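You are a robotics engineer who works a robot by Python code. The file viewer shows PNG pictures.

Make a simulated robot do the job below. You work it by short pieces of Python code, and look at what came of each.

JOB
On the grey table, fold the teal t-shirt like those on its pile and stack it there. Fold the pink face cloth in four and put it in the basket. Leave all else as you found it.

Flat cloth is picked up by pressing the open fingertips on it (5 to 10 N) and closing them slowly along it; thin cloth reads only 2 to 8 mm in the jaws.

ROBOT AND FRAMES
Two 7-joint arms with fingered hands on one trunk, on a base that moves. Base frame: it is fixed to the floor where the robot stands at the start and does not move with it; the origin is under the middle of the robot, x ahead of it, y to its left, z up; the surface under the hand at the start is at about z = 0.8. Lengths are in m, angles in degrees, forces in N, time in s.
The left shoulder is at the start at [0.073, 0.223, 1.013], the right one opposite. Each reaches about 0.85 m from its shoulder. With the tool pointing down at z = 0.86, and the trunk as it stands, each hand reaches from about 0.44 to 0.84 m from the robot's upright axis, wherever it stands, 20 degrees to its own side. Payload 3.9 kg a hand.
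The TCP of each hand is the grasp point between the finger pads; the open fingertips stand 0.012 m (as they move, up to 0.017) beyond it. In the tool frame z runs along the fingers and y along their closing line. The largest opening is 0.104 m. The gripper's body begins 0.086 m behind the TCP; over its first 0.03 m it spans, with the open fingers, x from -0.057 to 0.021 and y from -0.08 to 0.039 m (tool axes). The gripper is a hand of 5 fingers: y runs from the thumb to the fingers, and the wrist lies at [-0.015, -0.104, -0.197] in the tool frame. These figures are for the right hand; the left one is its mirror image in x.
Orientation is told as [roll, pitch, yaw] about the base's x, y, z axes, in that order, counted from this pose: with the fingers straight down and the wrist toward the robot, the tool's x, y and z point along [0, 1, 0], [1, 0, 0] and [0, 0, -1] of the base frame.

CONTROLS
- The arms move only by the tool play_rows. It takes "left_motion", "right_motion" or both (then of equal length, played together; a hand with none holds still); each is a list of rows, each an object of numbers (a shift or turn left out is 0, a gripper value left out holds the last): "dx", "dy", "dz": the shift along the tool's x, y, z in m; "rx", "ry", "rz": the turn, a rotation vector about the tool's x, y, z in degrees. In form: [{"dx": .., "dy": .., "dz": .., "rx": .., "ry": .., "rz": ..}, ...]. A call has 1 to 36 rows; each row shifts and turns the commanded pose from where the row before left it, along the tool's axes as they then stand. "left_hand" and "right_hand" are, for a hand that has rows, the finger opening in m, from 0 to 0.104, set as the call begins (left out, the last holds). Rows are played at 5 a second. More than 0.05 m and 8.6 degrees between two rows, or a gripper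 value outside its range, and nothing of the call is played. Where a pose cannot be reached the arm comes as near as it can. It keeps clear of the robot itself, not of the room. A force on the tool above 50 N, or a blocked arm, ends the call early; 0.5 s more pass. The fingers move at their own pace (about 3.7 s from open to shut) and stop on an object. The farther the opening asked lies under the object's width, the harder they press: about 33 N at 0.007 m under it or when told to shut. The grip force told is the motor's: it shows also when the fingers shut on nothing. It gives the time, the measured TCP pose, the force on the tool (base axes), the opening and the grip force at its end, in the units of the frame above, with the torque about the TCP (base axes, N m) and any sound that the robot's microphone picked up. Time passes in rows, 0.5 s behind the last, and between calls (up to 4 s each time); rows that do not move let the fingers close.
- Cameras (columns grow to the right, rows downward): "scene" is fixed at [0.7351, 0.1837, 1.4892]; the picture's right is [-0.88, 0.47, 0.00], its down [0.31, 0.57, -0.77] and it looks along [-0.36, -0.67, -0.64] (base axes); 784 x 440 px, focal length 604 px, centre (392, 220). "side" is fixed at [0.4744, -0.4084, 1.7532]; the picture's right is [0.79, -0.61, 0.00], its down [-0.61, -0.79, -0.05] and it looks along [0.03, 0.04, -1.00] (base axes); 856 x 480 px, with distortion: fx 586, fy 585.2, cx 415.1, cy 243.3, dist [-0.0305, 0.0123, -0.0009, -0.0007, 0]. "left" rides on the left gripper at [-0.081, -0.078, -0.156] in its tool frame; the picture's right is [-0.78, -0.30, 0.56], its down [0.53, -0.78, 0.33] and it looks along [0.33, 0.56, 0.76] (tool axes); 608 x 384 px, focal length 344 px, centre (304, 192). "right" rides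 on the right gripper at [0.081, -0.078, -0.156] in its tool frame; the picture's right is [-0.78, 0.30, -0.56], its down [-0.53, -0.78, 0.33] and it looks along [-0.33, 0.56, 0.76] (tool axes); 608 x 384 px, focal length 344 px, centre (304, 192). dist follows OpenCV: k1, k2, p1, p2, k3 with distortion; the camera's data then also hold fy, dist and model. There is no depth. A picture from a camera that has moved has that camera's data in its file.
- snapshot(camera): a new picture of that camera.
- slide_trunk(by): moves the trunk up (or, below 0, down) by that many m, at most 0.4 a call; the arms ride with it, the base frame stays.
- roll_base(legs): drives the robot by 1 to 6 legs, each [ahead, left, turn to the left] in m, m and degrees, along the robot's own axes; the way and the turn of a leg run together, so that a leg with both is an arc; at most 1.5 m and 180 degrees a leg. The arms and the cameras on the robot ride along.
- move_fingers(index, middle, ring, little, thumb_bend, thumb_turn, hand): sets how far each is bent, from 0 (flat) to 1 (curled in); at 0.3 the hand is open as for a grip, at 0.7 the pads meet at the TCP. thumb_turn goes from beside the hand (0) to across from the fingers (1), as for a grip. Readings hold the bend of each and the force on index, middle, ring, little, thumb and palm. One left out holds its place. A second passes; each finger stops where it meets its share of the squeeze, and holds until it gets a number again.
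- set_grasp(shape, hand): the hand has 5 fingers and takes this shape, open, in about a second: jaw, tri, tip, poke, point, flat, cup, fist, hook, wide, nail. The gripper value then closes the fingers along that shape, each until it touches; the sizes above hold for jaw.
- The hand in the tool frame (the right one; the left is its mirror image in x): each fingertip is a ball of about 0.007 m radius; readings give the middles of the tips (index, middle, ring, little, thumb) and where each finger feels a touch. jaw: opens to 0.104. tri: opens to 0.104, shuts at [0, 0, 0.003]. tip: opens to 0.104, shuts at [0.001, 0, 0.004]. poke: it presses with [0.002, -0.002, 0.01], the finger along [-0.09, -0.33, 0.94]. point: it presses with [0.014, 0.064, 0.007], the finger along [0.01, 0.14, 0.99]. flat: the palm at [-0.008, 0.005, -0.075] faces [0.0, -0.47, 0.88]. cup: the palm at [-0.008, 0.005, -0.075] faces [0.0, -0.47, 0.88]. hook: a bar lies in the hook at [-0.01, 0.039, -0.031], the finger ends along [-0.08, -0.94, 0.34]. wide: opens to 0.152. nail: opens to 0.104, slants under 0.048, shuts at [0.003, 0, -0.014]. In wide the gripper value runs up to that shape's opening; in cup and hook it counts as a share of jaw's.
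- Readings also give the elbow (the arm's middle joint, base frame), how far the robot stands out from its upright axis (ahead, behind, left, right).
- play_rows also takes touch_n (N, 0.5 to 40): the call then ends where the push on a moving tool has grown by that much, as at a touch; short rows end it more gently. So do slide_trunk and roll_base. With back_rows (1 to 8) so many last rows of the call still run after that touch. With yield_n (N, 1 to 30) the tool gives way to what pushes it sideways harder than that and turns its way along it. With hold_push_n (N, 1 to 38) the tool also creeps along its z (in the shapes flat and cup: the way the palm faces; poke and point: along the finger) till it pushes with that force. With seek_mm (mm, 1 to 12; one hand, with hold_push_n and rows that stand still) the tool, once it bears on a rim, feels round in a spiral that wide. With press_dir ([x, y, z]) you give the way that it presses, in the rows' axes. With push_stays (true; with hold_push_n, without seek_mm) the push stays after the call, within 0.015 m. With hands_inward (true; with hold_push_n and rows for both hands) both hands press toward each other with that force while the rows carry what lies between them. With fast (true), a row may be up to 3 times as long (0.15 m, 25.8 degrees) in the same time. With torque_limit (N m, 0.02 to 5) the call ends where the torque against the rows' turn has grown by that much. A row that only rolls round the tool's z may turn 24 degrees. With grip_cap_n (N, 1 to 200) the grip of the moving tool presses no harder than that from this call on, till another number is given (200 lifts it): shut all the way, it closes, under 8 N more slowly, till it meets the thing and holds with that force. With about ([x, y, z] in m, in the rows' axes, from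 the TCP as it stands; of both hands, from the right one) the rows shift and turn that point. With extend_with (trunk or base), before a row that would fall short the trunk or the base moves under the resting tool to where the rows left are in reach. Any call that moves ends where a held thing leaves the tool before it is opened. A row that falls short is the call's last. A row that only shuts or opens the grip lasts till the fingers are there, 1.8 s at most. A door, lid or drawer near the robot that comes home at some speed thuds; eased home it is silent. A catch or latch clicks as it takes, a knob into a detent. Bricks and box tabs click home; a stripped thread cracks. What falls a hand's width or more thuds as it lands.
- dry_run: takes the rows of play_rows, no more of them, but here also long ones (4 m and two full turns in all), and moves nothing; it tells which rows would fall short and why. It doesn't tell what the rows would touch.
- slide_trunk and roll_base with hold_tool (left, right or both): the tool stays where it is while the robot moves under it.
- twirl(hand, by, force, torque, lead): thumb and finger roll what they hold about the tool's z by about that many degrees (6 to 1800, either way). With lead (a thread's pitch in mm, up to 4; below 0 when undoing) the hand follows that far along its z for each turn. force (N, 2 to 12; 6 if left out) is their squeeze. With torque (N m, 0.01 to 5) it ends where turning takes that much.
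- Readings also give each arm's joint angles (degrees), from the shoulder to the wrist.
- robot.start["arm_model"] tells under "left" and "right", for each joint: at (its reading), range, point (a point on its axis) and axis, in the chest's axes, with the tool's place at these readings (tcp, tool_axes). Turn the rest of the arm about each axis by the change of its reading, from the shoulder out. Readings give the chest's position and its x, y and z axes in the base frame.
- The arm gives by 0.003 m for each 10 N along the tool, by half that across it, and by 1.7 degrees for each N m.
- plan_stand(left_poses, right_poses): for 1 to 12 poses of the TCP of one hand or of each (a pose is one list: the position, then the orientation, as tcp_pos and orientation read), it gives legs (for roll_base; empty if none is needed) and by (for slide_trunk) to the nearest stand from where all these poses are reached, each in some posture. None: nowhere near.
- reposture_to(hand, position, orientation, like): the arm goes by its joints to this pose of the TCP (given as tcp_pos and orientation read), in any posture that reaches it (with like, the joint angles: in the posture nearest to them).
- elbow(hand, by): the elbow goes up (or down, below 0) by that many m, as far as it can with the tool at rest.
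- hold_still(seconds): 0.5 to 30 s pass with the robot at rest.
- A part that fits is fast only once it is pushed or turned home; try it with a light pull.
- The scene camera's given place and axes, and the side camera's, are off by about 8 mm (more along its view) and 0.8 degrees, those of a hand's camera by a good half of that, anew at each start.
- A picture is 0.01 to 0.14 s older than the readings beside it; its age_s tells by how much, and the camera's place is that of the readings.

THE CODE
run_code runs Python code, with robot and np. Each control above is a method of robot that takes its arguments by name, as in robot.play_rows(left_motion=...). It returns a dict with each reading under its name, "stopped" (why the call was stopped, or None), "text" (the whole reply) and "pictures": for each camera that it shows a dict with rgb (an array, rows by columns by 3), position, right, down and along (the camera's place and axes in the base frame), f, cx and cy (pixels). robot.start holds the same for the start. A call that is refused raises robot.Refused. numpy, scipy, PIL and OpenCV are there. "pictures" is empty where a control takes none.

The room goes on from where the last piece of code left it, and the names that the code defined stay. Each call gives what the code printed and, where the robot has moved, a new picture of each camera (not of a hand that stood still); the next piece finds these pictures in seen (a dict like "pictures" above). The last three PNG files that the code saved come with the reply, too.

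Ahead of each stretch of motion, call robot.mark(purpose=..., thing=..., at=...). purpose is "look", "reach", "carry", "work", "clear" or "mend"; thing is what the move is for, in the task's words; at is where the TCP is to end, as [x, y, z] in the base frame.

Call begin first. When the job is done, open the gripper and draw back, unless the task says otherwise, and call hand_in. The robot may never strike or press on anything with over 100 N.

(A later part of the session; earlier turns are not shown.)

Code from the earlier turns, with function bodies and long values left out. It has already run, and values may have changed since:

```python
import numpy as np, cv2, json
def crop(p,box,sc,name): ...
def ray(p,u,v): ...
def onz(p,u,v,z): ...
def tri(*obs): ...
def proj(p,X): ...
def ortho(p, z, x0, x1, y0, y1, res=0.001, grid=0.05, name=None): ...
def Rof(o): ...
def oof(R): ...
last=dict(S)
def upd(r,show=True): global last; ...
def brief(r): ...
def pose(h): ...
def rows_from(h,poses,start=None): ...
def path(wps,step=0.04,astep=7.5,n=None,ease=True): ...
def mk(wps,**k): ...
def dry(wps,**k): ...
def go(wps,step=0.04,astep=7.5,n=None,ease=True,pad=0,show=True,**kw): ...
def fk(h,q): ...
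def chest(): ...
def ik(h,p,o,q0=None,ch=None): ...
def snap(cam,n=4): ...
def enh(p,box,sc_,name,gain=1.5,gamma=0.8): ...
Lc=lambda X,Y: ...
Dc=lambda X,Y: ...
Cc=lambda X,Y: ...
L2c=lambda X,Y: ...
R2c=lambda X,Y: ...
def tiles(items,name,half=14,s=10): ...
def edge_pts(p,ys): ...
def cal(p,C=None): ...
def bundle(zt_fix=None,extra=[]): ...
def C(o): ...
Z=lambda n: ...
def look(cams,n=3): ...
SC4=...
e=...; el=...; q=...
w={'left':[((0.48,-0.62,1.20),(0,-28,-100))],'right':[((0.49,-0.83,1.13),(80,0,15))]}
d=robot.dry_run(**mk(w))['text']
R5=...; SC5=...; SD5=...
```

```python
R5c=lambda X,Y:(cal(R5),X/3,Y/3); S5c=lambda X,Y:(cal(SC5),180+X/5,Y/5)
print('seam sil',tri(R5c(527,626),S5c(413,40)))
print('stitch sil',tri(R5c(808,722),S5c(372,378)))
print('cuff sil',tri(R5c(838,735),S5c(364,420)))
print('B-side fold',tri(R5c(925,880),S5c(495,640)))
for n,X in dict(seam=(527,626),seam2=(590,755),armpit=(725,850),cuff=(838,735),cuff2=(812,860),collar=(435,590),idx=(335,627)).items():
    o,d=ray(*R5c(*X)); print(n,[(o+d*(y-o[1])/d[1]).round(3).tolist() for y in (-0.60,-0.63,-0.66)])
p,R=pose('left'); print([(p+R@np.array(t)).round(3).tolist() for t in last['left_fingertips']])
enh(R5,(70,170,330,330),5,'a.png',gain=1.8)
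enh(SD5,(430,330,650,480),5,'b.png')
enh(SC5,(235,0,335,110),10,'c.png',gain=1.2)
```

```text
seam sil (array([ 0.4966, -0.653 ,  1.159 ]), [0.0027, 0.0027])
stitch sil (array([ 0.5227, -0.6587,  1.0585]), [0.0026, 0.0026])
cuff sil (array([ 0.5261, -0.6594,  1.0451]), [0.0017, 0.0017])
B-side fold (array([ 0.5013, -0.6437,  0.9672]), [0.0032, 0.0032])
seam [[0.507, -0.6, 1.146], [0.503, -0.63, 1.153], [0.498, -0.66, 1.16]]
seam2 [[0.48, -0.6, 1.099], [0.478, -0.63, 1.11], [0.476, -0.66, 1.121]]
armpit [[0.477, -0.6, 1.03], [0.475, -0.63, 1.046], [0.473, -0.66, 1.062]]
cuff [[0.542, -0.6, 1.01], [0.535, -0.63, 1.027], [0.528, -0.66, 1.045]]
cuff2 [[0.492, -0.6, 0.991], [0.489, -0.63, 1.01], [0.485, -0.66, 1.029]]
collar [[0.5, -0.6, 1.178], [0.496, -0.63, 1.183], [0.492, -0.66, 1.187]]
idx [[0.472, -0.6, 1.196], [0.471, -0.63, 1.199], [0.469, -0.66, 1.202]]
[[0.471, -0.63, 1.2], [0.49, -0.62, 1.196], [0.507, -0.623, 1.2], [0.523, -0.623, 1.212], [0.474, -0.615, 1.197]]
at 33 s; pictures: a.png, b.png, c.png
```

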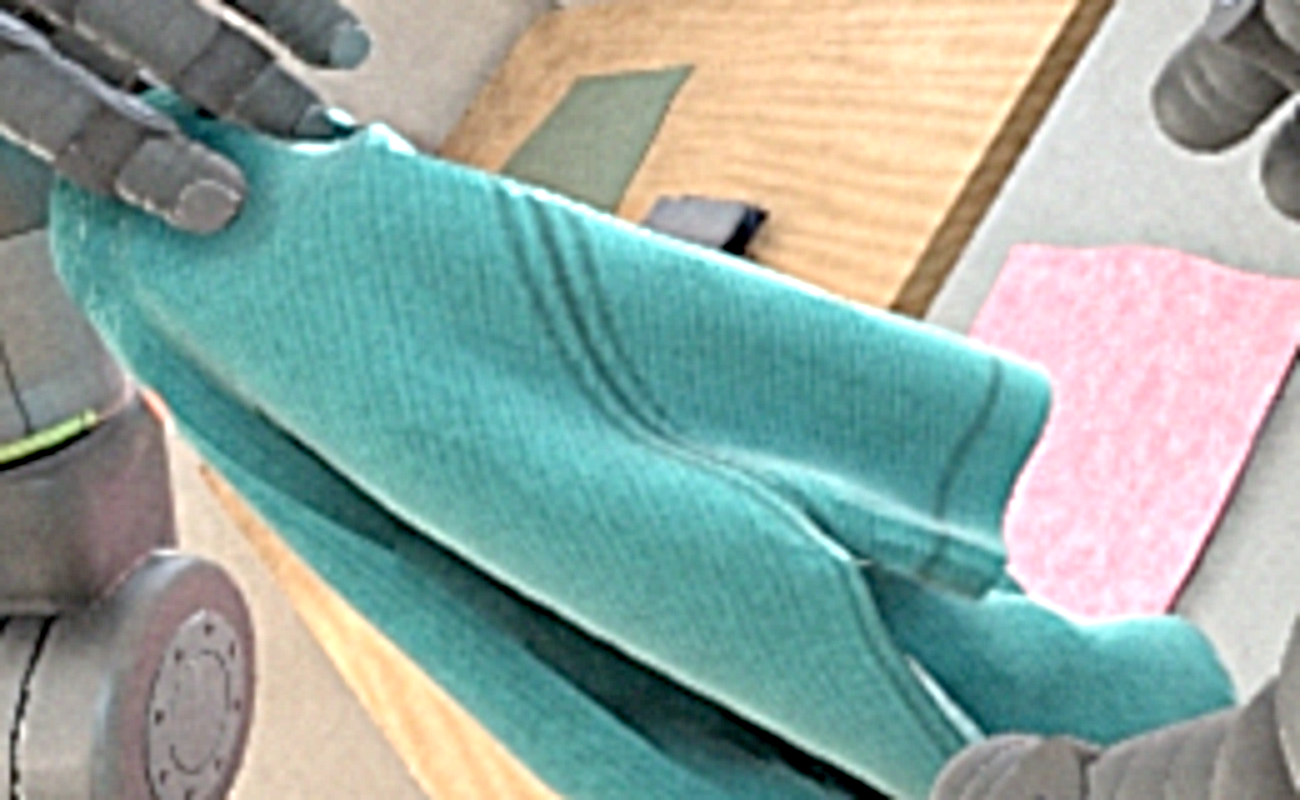

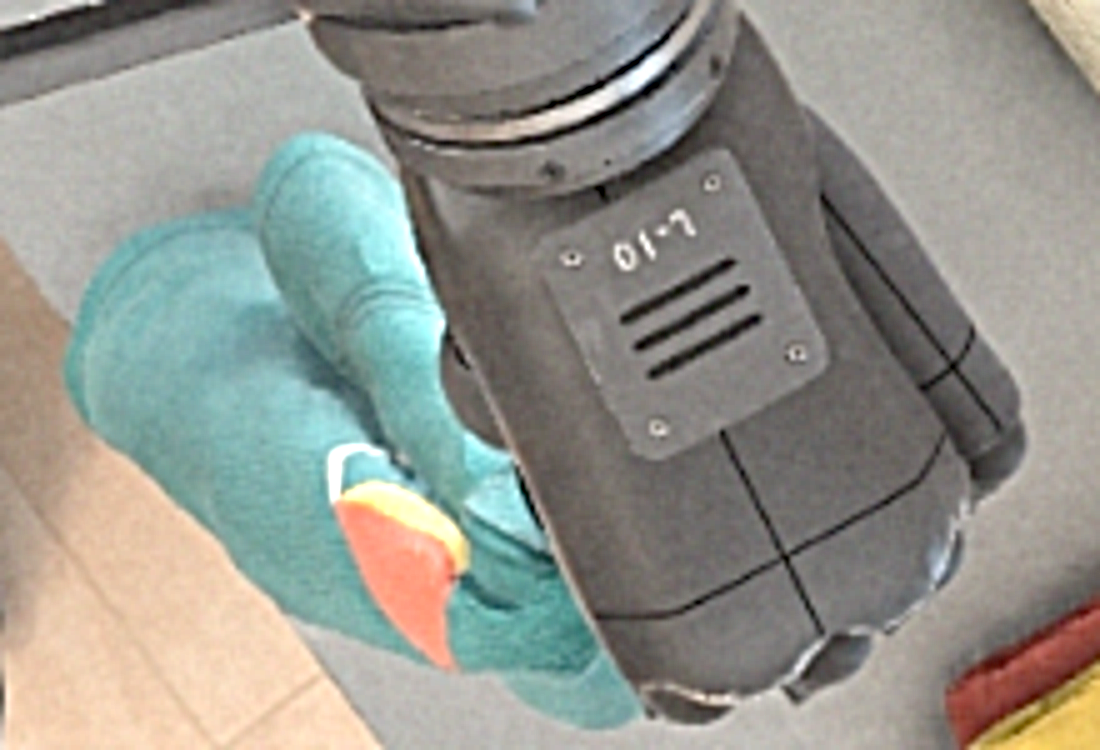

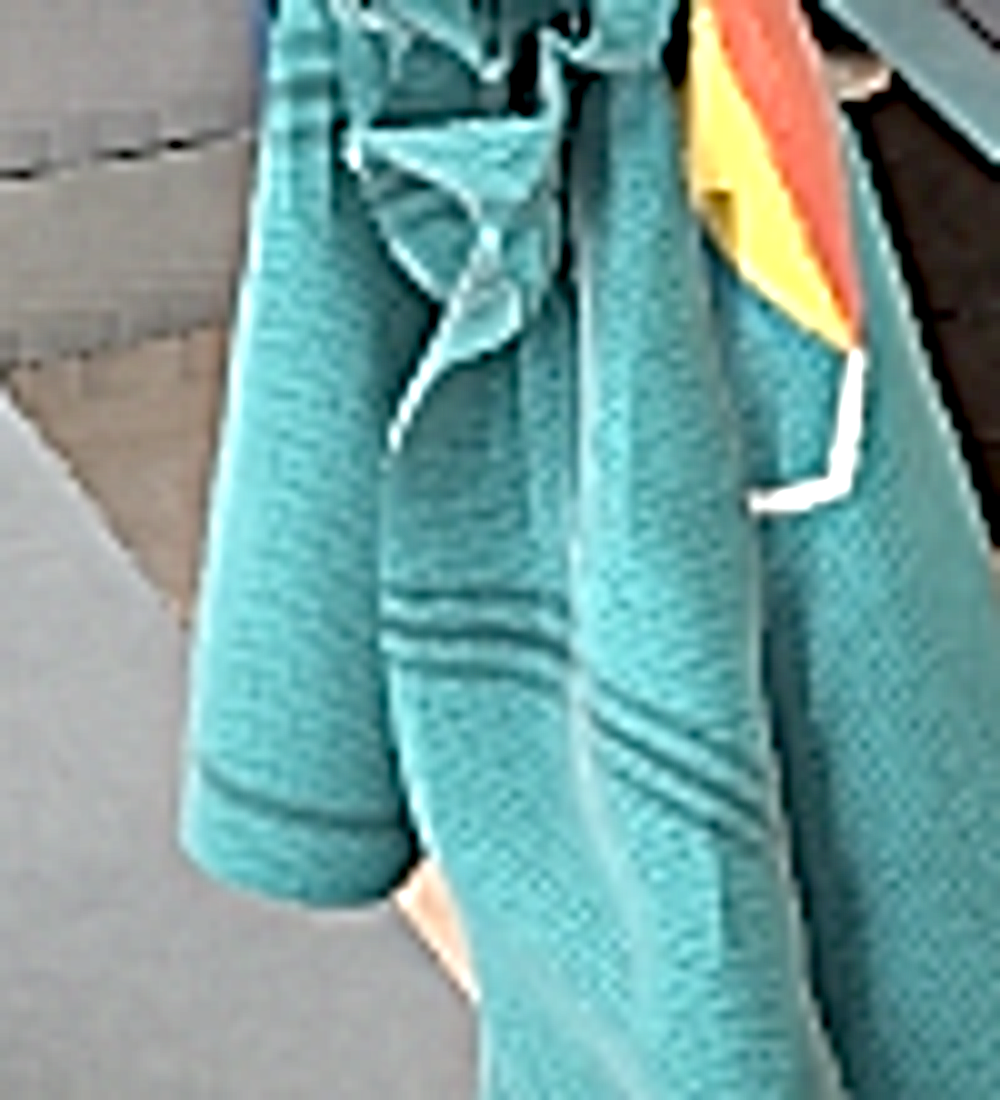

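```python
tgt=np.array([0.502,-0.633,1.125]); o=(90,0,50); zdir=Rof(o)[:,2]
q,e,el=ik('right',tgt,o); print(q.round(0),e,el)
w={'right':[(tgt-0.065*zdir,o)]}
d=robot.dry_run(**mk({'right':[(tgt-0.065*zdir,o),(tgt,o)]}))['text']; print(d[:400])
if d.startswith('every'):
    robot.mark(purpose="reach",thing="teal t-shirt, shoulder",at=tgt.tolist())
    r=go(w,step=0.03,astep=6,right_hand=0.06)
    R6,SC6=look(['right','scene'])
    enh(R6,(60,60,460,384),3,'a.png')
    enh(SC6,(200,0,340,110),8,'b.png',gain=1.2)
```

```text
[ 92.  16. -47.  65. 138. -69.  32.] 0.00027856890058124226 [ 0.3628 -0.9878  0.968 ]
every row is in reach
right fingertips at the last pose, as now bent (base frame): [[0.526, -0.598, 1.131], [0.526, -0.598, 1.114], [0.53, -0.6, 1.098], [0.541, -0.608, 1.083], [0.472, -0.664, 1.125]]
t 34.6 stopped: None
  left [0.4802, -0.6179, 1.1999] [0.0, -28.0, -100.2] F [-0.3, -0.2, -0.4] gap 0.0 grip 32.8 ff [0.0, 0.0, 0.0, 0.0, 0.0, 0.1] q [120.1, 24.9, -53.3, 56.5, 135.7, -93.7, -41.2]
  right [0.5529, -0.6735, 1.1246] [90.0, 0.1, 49.7] F [-0.3, 0.2, 0.1] gap 0.0596 grip 0.1 ff [0.0, 0.0, 0.1, 0.0, 0.0, 0.0] q [96.7, 13.0, -44.5, 46.1, 138.1, -81.5, 25.6]
at 35 s; pictures: scene, right, side, a.png, b.png
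```

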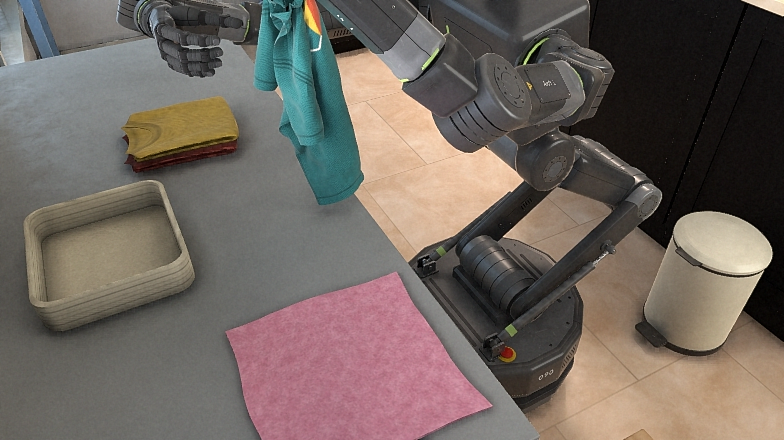

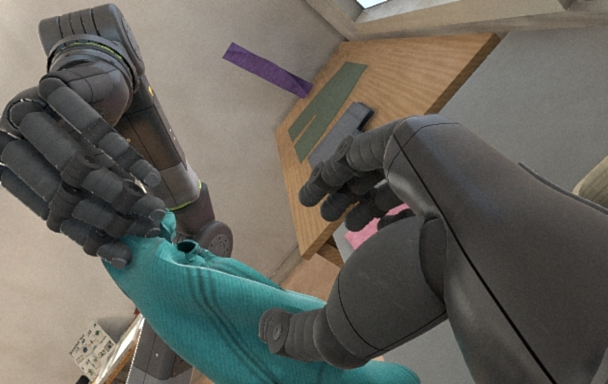

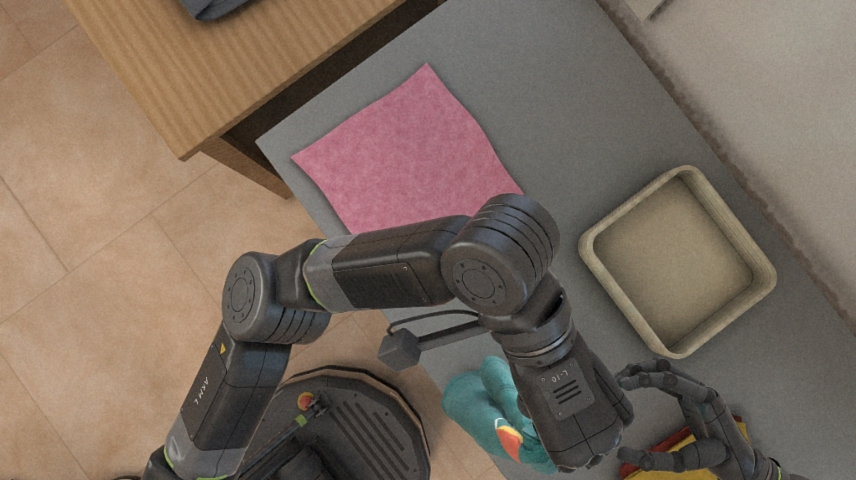

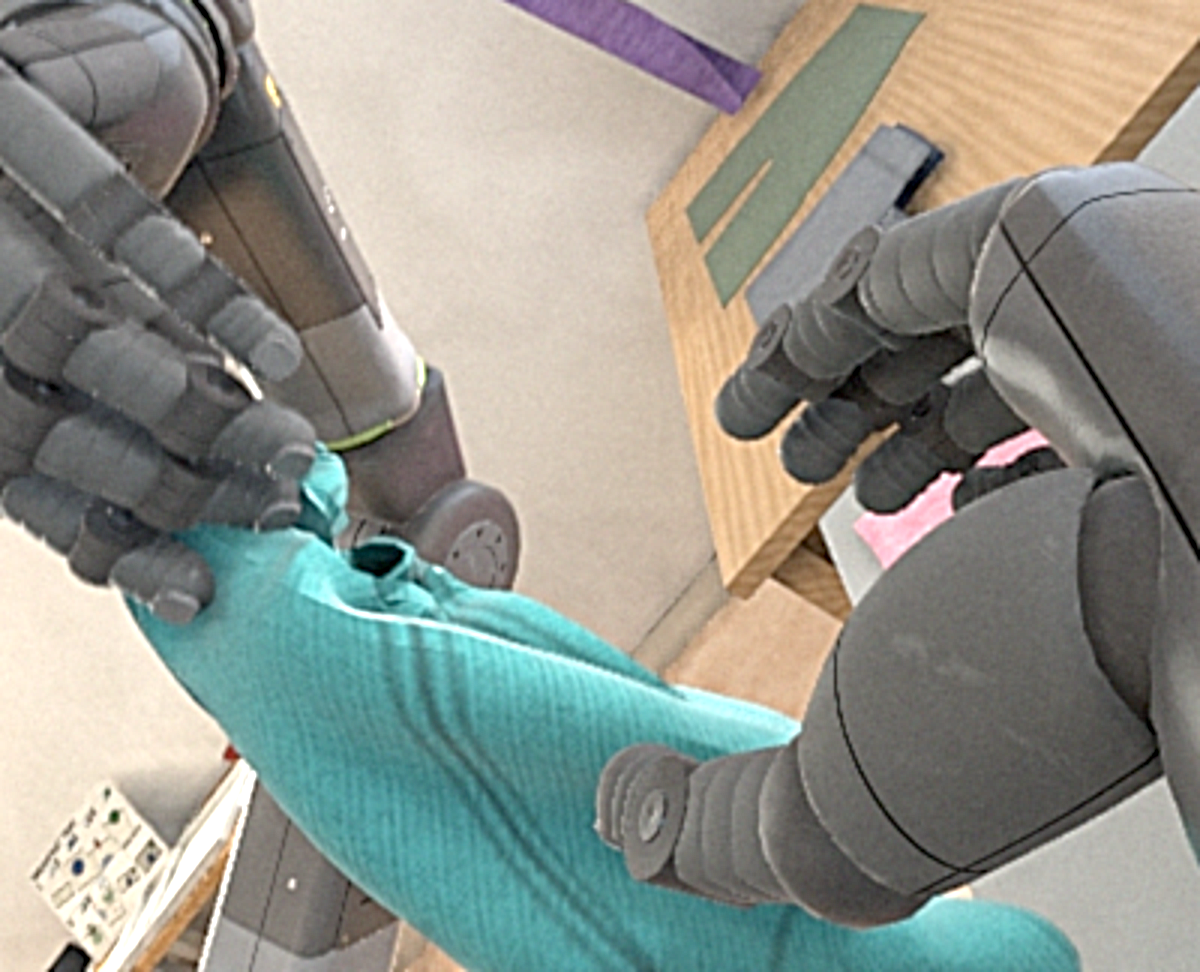

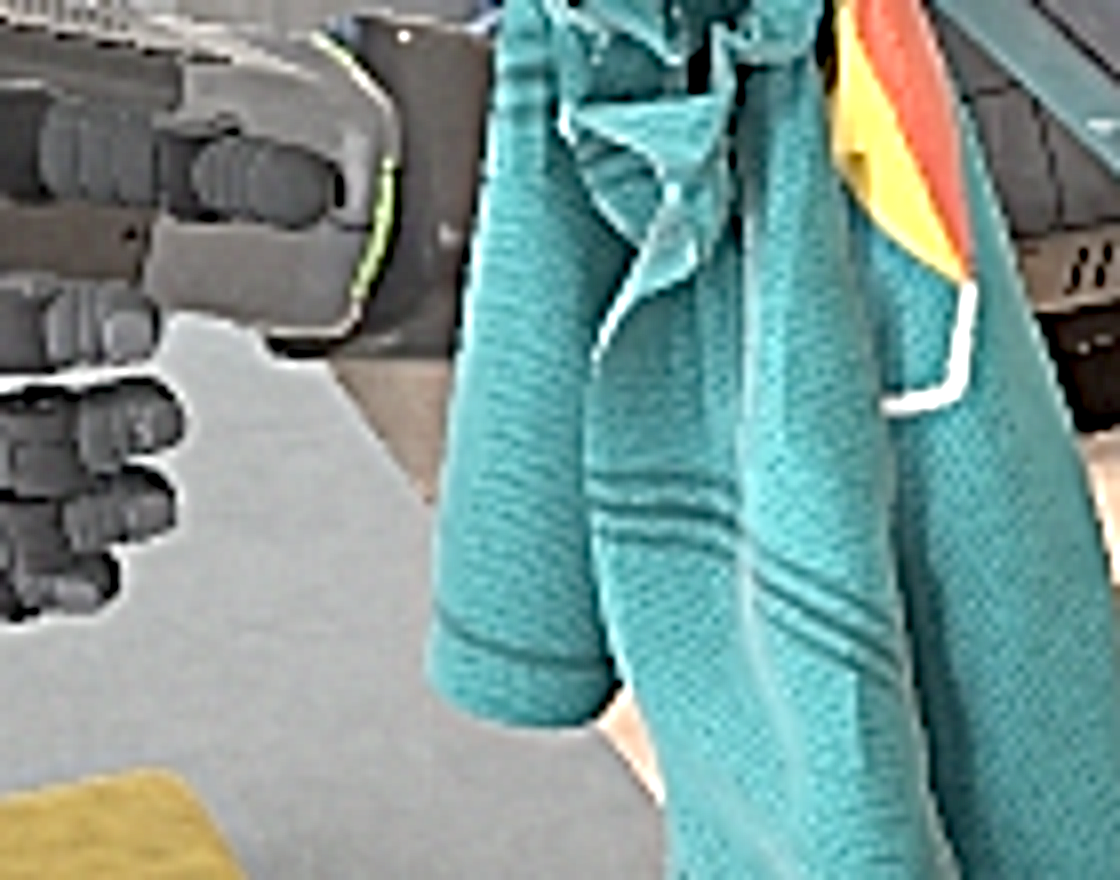

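```python
R6c=lambda X,Y:(cal(R6),60+X/3,60+Y/3); R5z=lambda X,Y:(cal(R5),70+X/5,170+Y/5); S6c=lambda X,Y:(cal(SC6),200+X/8,Y/8)
def dens(pts,n=40):
    pts=np.array(pts,float); return np.vstack([np.linspace(a,b,n) for a,b in zip(pts[:-1],pts[1:])])
def match(o,f,poly):
    best=min(((tri(o,f(*q)),q) for q in dens(poly)),key=lambda t:t[0][1][0]); return best[0][0],best[0][1],best[1].round()
seam5=[(535,190),(560,280),(600,370),(660,430),(780,485),(850,560)]
for X in [(418,622),(422,670),(435,715),(490,790),(560,870),(640,950)]: print(X,match(R6c(*X),R5z,seam5))
print(tri(R6c(418,622),S6c(535,68)))
print('edge');
for X in [(520,645),(620,678),(720,712)]:
    print(match(R6c(*X),S6c,[(535,60),(520,200),(505,400),(490,600),(490,700)]))
print('stitch',match(R6c(775,950),R5z,[(998,360),(985,410),(950,470),(940,540)]))
```

```text
(418, 622) (array([ 0.501 , -0.6487,  1.1584]), [0.0018, 0.0018], array([535., 190.]))
(422, 670) (array([ 0.4976, -0.657 ,  1.1558]), [0.0, 0.0], array([540., 208.]))
(435, 715) (array([ 0.4908, -0.6586,  1.1483]), [0.0, 0.0], array([555., 262.]))
(490, 790) (array([ 0.4787, -0.6563,  1.1276]), [0.0, 0.0], array([605., 375.]))
(560, 870) (array([ 0.4757, -0.6655,  1.1077]), [0.0001, 0.0001], array([697., 447.]))
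(640, 950) (array([ 0.4754, -0.6765,  1.0875]), [0.0001, 0.0001], array([802., 508.]))
(array([ 0.4933, -0.6394,  1.1603]), [0.0029, 0.0029])
edge
(array([ 0.5   , -0.6366,  1.1359]), [0.0001, 0.0001], array([518., 231.]))
(array([ 0.5051, -0.6374,  1.1124]), [0.0002, 0.0002], array([508., 359.]))
(array([ 0.5103, -0.6383,  1.0874]), [0.0001, 0.0001], array([498., 492.]))
stitch (array([ 0.4954, -0.6838,  1.0683]), [0.0004, 0.0004], array([950., 470.]))
at 35 s; pictures: none, as the robot has not moved
```

```python
tgt=np.array([0.490,-0.646,1.137]); o=(90,0,56)
robot.mark(purpose="reach",thing="teal t-shirt, shoulder",at=tgt.tolist())
r=go({'right':[(tgt,o)]},step=0.018)
R7,SC7=look(['right','scene'],2)
enh(R7,(100,60,460,384),3,'a.png')
enh(SC7,(200,0,340,110),8,'b.png',gain=1.2)
```

```text
t 37.4 stopped: None
  left [0.4803, -0.6179, 1.1998] [0.0, -28.0, -100.1] F [0.2, 0.0, -1.1] gap 0.0 grip 32.7 ff [0.1, 0.0, 0.0, 0.1, 0.0, 0.0] q [120.4, 24.8, -53.3, 56.3, 135.7, -93.8, -41.1]
  right [0.4887, -0.6478, 1.137] [90.1, 0.0, 56.2] F [-0.3, -0.2, 0.2] gap 0.0596 grip 0.1 ff [0.0, 0.0, 0.0, 0.1, 0.1, 0.0] q [94.1, 15.2, -46.0, 62.2, 141.1, -76.2, 31.8]
at 37 s; pictures: scene, right, side, a.png, b.png
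```

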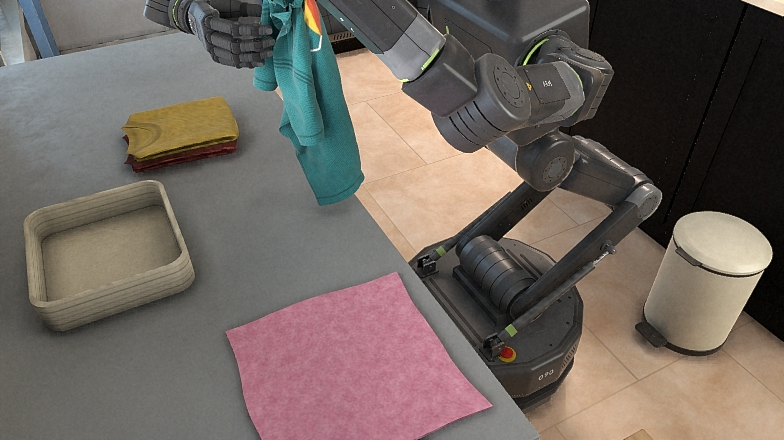

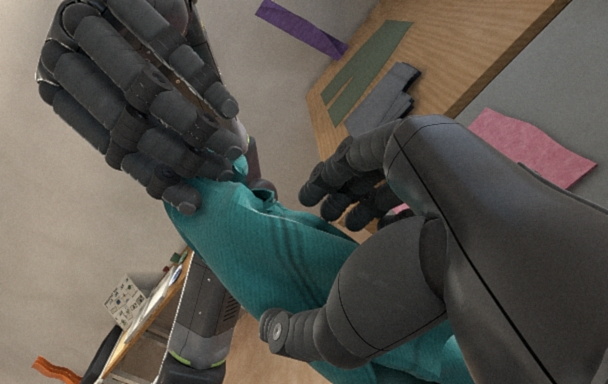

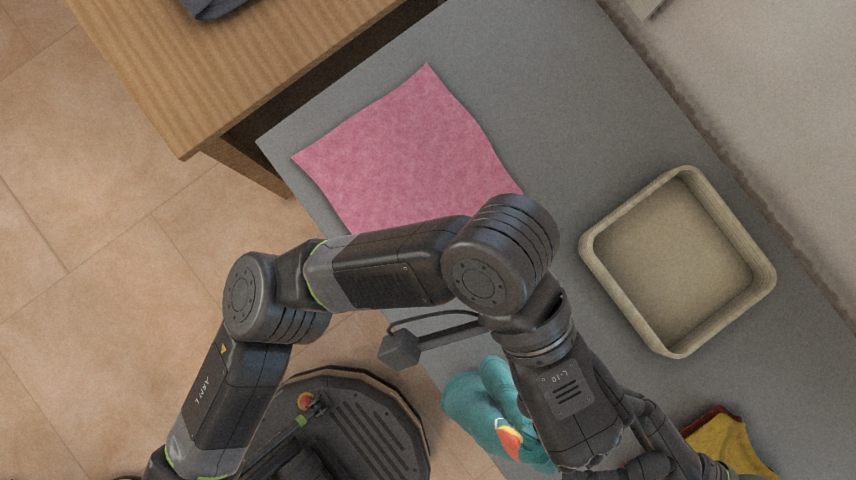

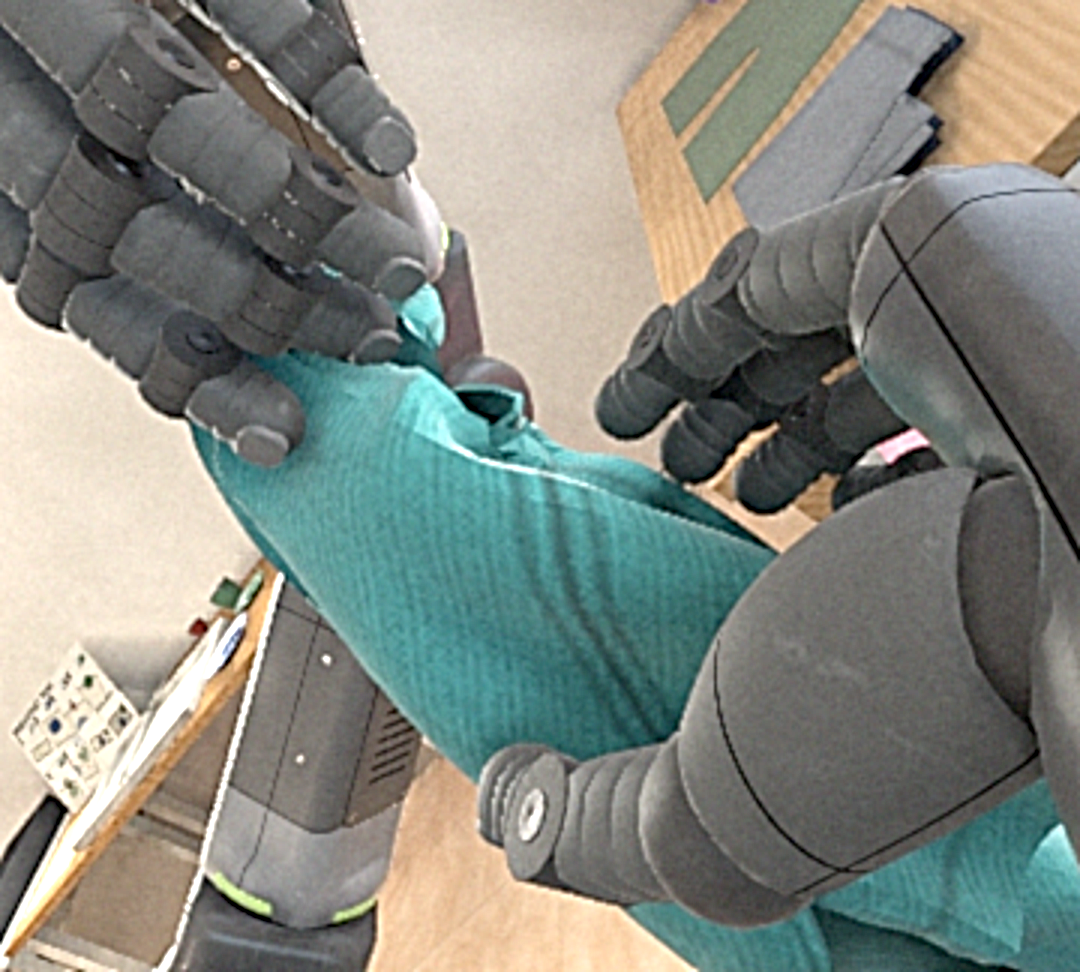

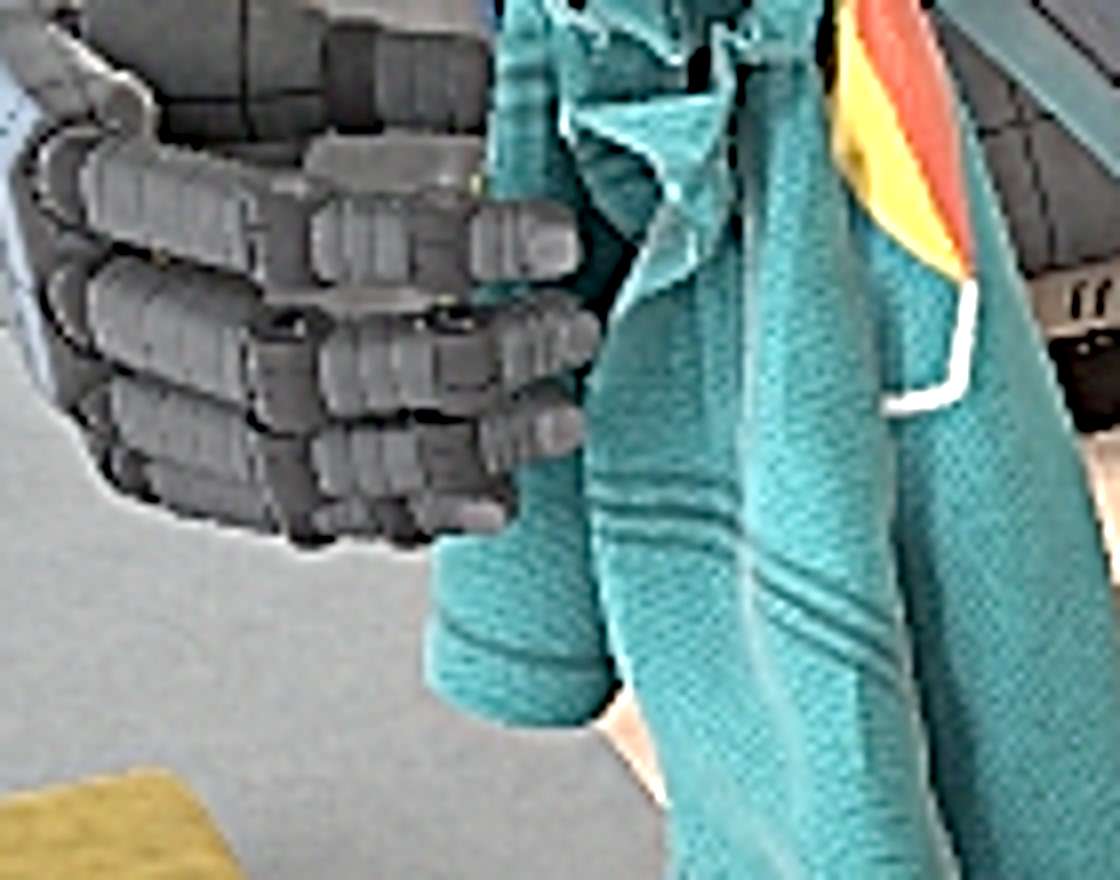

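```python
r=upd(robot.play_rows(right_motion=Z(7),right_hand=0.0))
print(r['right_fingertips'])
R7,SC7=look(['right','scene'],2)
enh(R7,(100,60,460,384),3,'a.png')
enh(SC7,(200,0,340,110),8,'b.png',gain=1.2)
```

```text
t 41.3 stopped: None
  left [0.4804, -0.6178, 1.1998] [0.0, -28.0, -100.1] F [0.0, -0.4, -0.7] gap 0.0 grip 33.1 ff [0.0, 0.0, 0.0, 0.1, 0.0, 0.0] q [120.4, 24.8, -53.3, 56.2, 135.7, -93.8, -41.1]
  right [0.489, -0.6478, 1.1368] [90.1, 0.0, 56.2] F [-0.4, -0.2, -0.1] gap 0.0 grip 33.5 ff [0.1, 0.0, 0.1, 0.0, 0.1, 0.0] q [94.1, 15.2, -46.0, 62.1, 141.1, -76.2, 31.8]
[[0.0065, 0.0029, 0.0038], [-0.0104, 0.0017, 0.0053], [-0.0269, -0.0003, 0.0018], [-0.0431, 0.0019, -0.012], [0.0006, -0.0102, 0.004]]
at 41 s; pictures: scene, right, side, a.png, b.png
```

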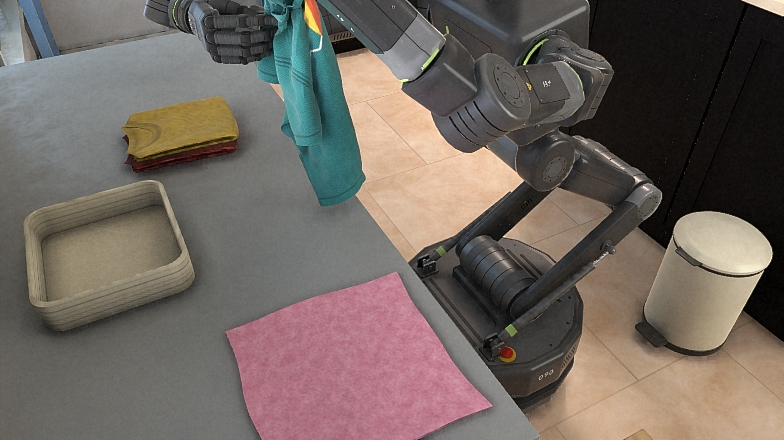

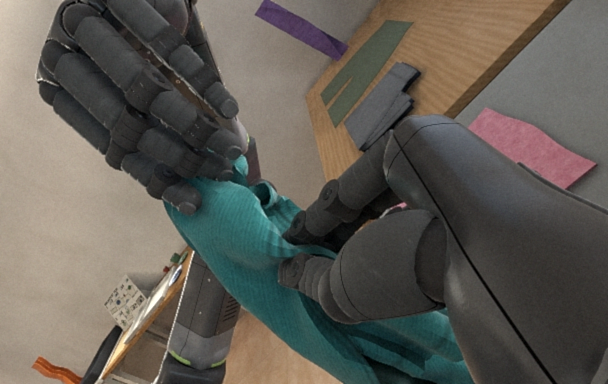

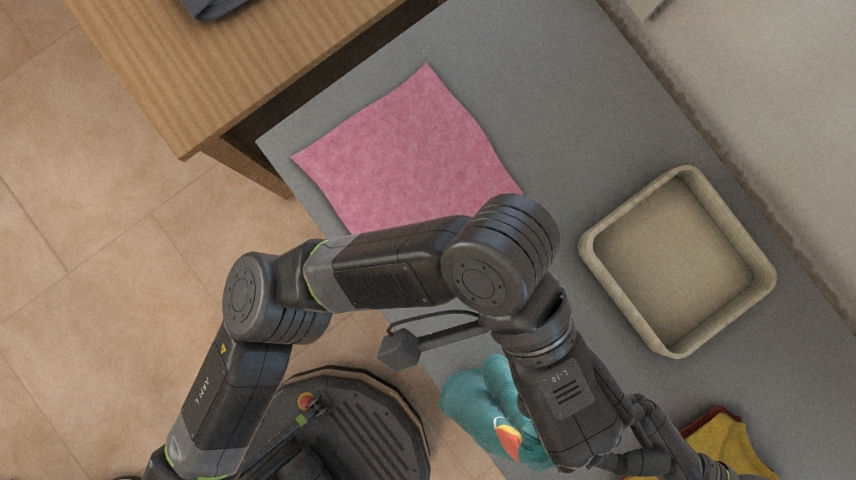

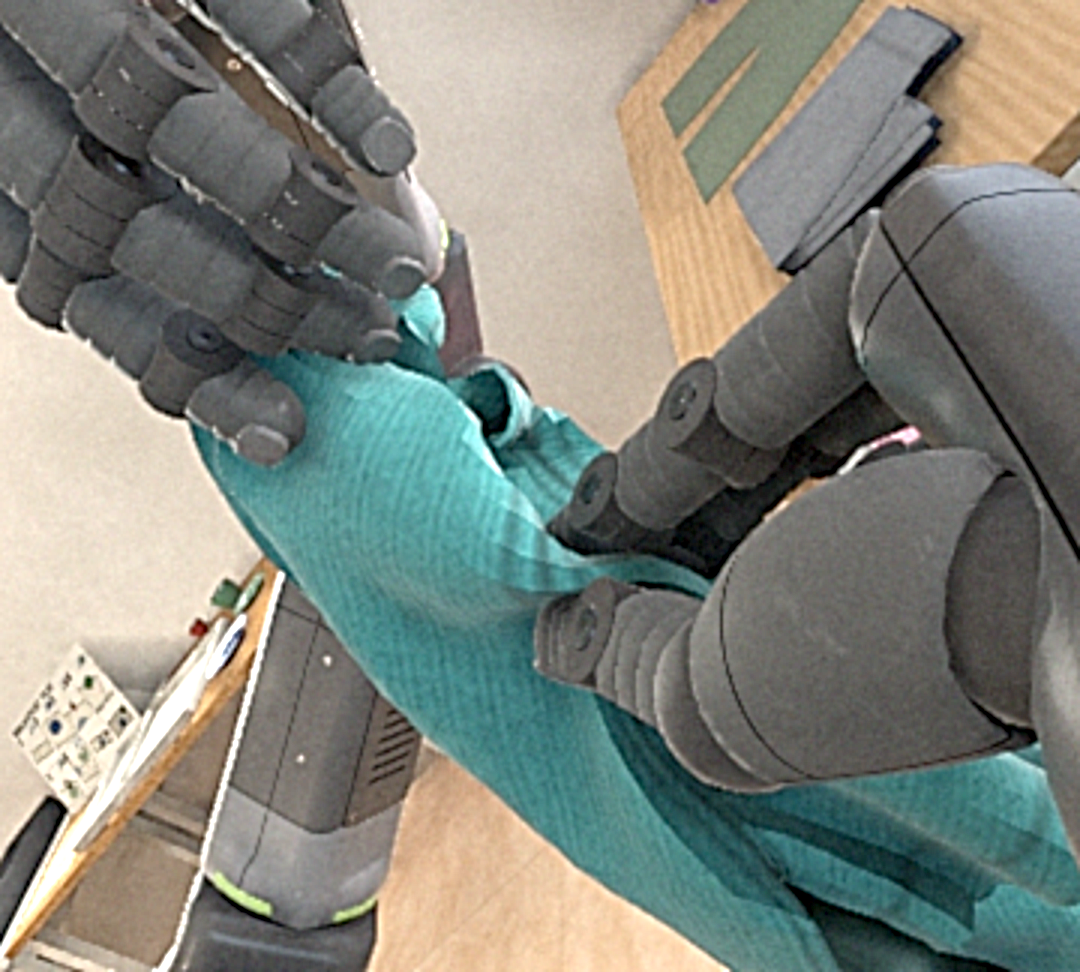

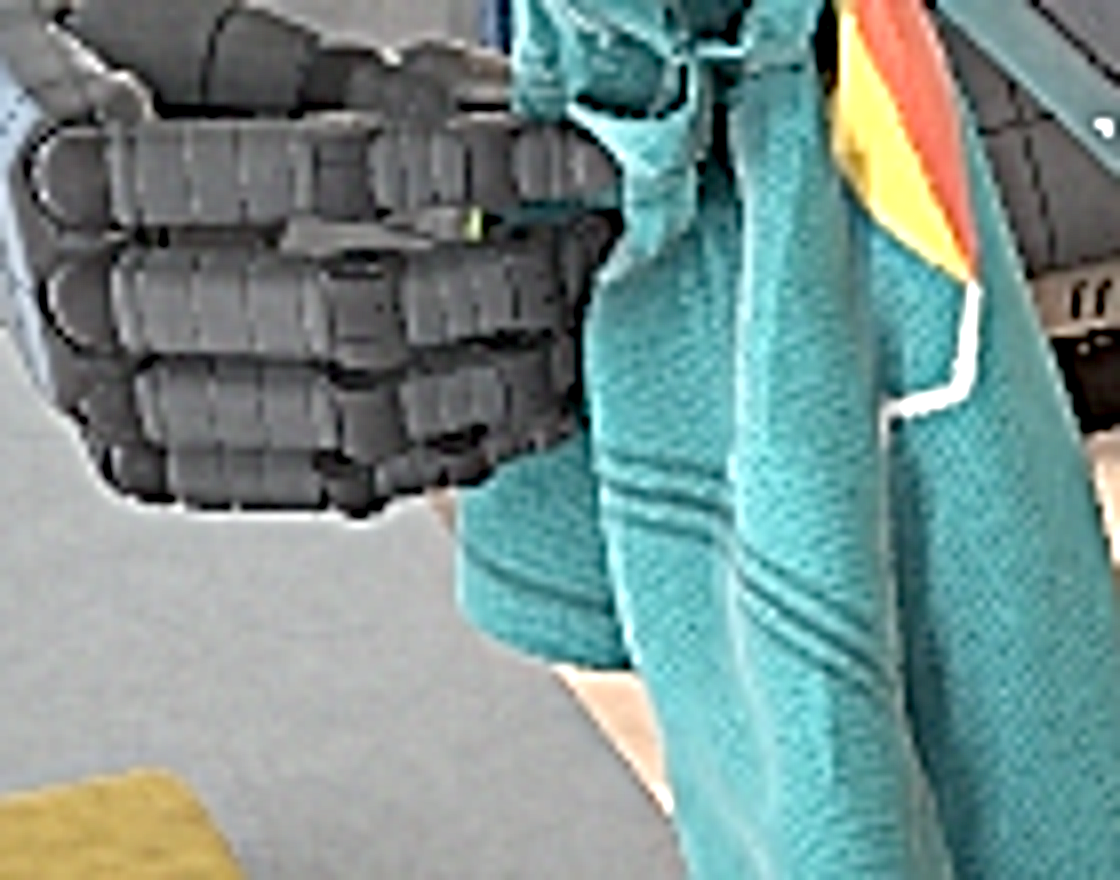

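```python
pl,Rl=pose('left'); pr,Rr=pose('right')
w={'left':[((0.48,-0.575,1.235),(0,-28,-98)),((0.47,-0.50,1.17),(-40,-20,-55)),((0.47,-0.50,1.04),(-75,0,-10))],
   'right':[(pr+[0,-0.02,0.01],(88,0,52)),((0.50,-0.71,1.22),(65,0,25)),((0.50,-0.74,1.28),(45,0,5))]}
d=robot.dry_run(**mk(w))['text']; print(d[:400])
for h in w:
    q,e,el=ik(h,*w[h][-1]); print(q.round(0),e,el)
if d.startswith('every'):
    robot.mark(purpose="work",thing="teal t-shirt, hand over to the shoulder",at=[0.50,-0.74,1.28])
    r=upd(robot.play_rows(left_motion=Z(4),left_hand=0.06))
    r=go(w,step=0.035,astep=7,pad=2)
    L8,R8,SC8,SD8=look(['left','right','scene','side'])
    enh(L8,(150,0,608,384),2.7,'a.png')
    enh(SC8,(170,0,370,230),5,'b.png',gain=1.2)
```

```text
every row is in reach
left fingertips at the last pose, as now bent (base frame): [[0.48, -0.511, 1.046], [0.468, -0.501, 1.029], [0.472, -0.494, 1.014], [0.477, -0.479, 1.002], [0.466, -0.504, 1.046]]
right fingertips at the last pose, as now bent (base frame): [[0.502, -0.732, 1.282], [0.502, -0.743, 1.269], [0.501, -0.758, 1.26], [0.505, -0.779, 1.258], [0.489, -0.738, 1.277]]
[102.  77. -77. 109. 146. -38.  29.] 0.00045191946106966564 [ 0.14   -0.1498  1.0132]
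[134.  29. -60.  71. 101. -84.  66.] 0.0001708455180062066 [ 0.2951 -1.0534  1.1746]
t 43.6 stopped: None
  left [0.4809, -0.6192, 1.1998] [0.0, -28.0, -100.2] F [-0.1, 0.1, -0.1] gap 0.0599 grip 0.1 ff [0.1, 0.0, 0.0, 0.0, 0.0, 0.0] q [120.4, 24.6, -53.3, 56.0, 135.6, -93.8, -41.2]
  right [0.489, -0.6478, 1.1367] [90.1, 0.0, 56.2] F [-0.3, -0.2, 0.0] gap 0.0 grip 33.2 ff [0.0, 0.0, 0.0, 0.0, 0.0, 0.0] q [94.1, 15.2, -46.0, 62.1, 141.1, -76.2, 31.8]
t 48.5 stopped: None
  left [0.4693, -0.5001, 1.0403] [-75.0, 0.1, -10.1] F [-0.4, 0.8, -0.1] gap 0.0599 grip 0.1 ff [0.1, 0.1, 0.1, 0.0, 0.0, 0.0] q [90.7, 75.6, -64.0, 108.3, 141.6, -40.1, 31.7]
  right [0.4993, -0.7392, 1.2805] [45.0, -0.1, 5.1] F [0.0, 0.0, -0.2] gap 0.0 grip 33.6 ff [0.0, 0.1, 0.0, 0.0, 0.1, 0.0] q [136.3, 29.9, -64.2, 71.0, 103.7, -82.0, 65.7]
at 48 s; pictures: scene, right, left, side, a.png, b.png
```

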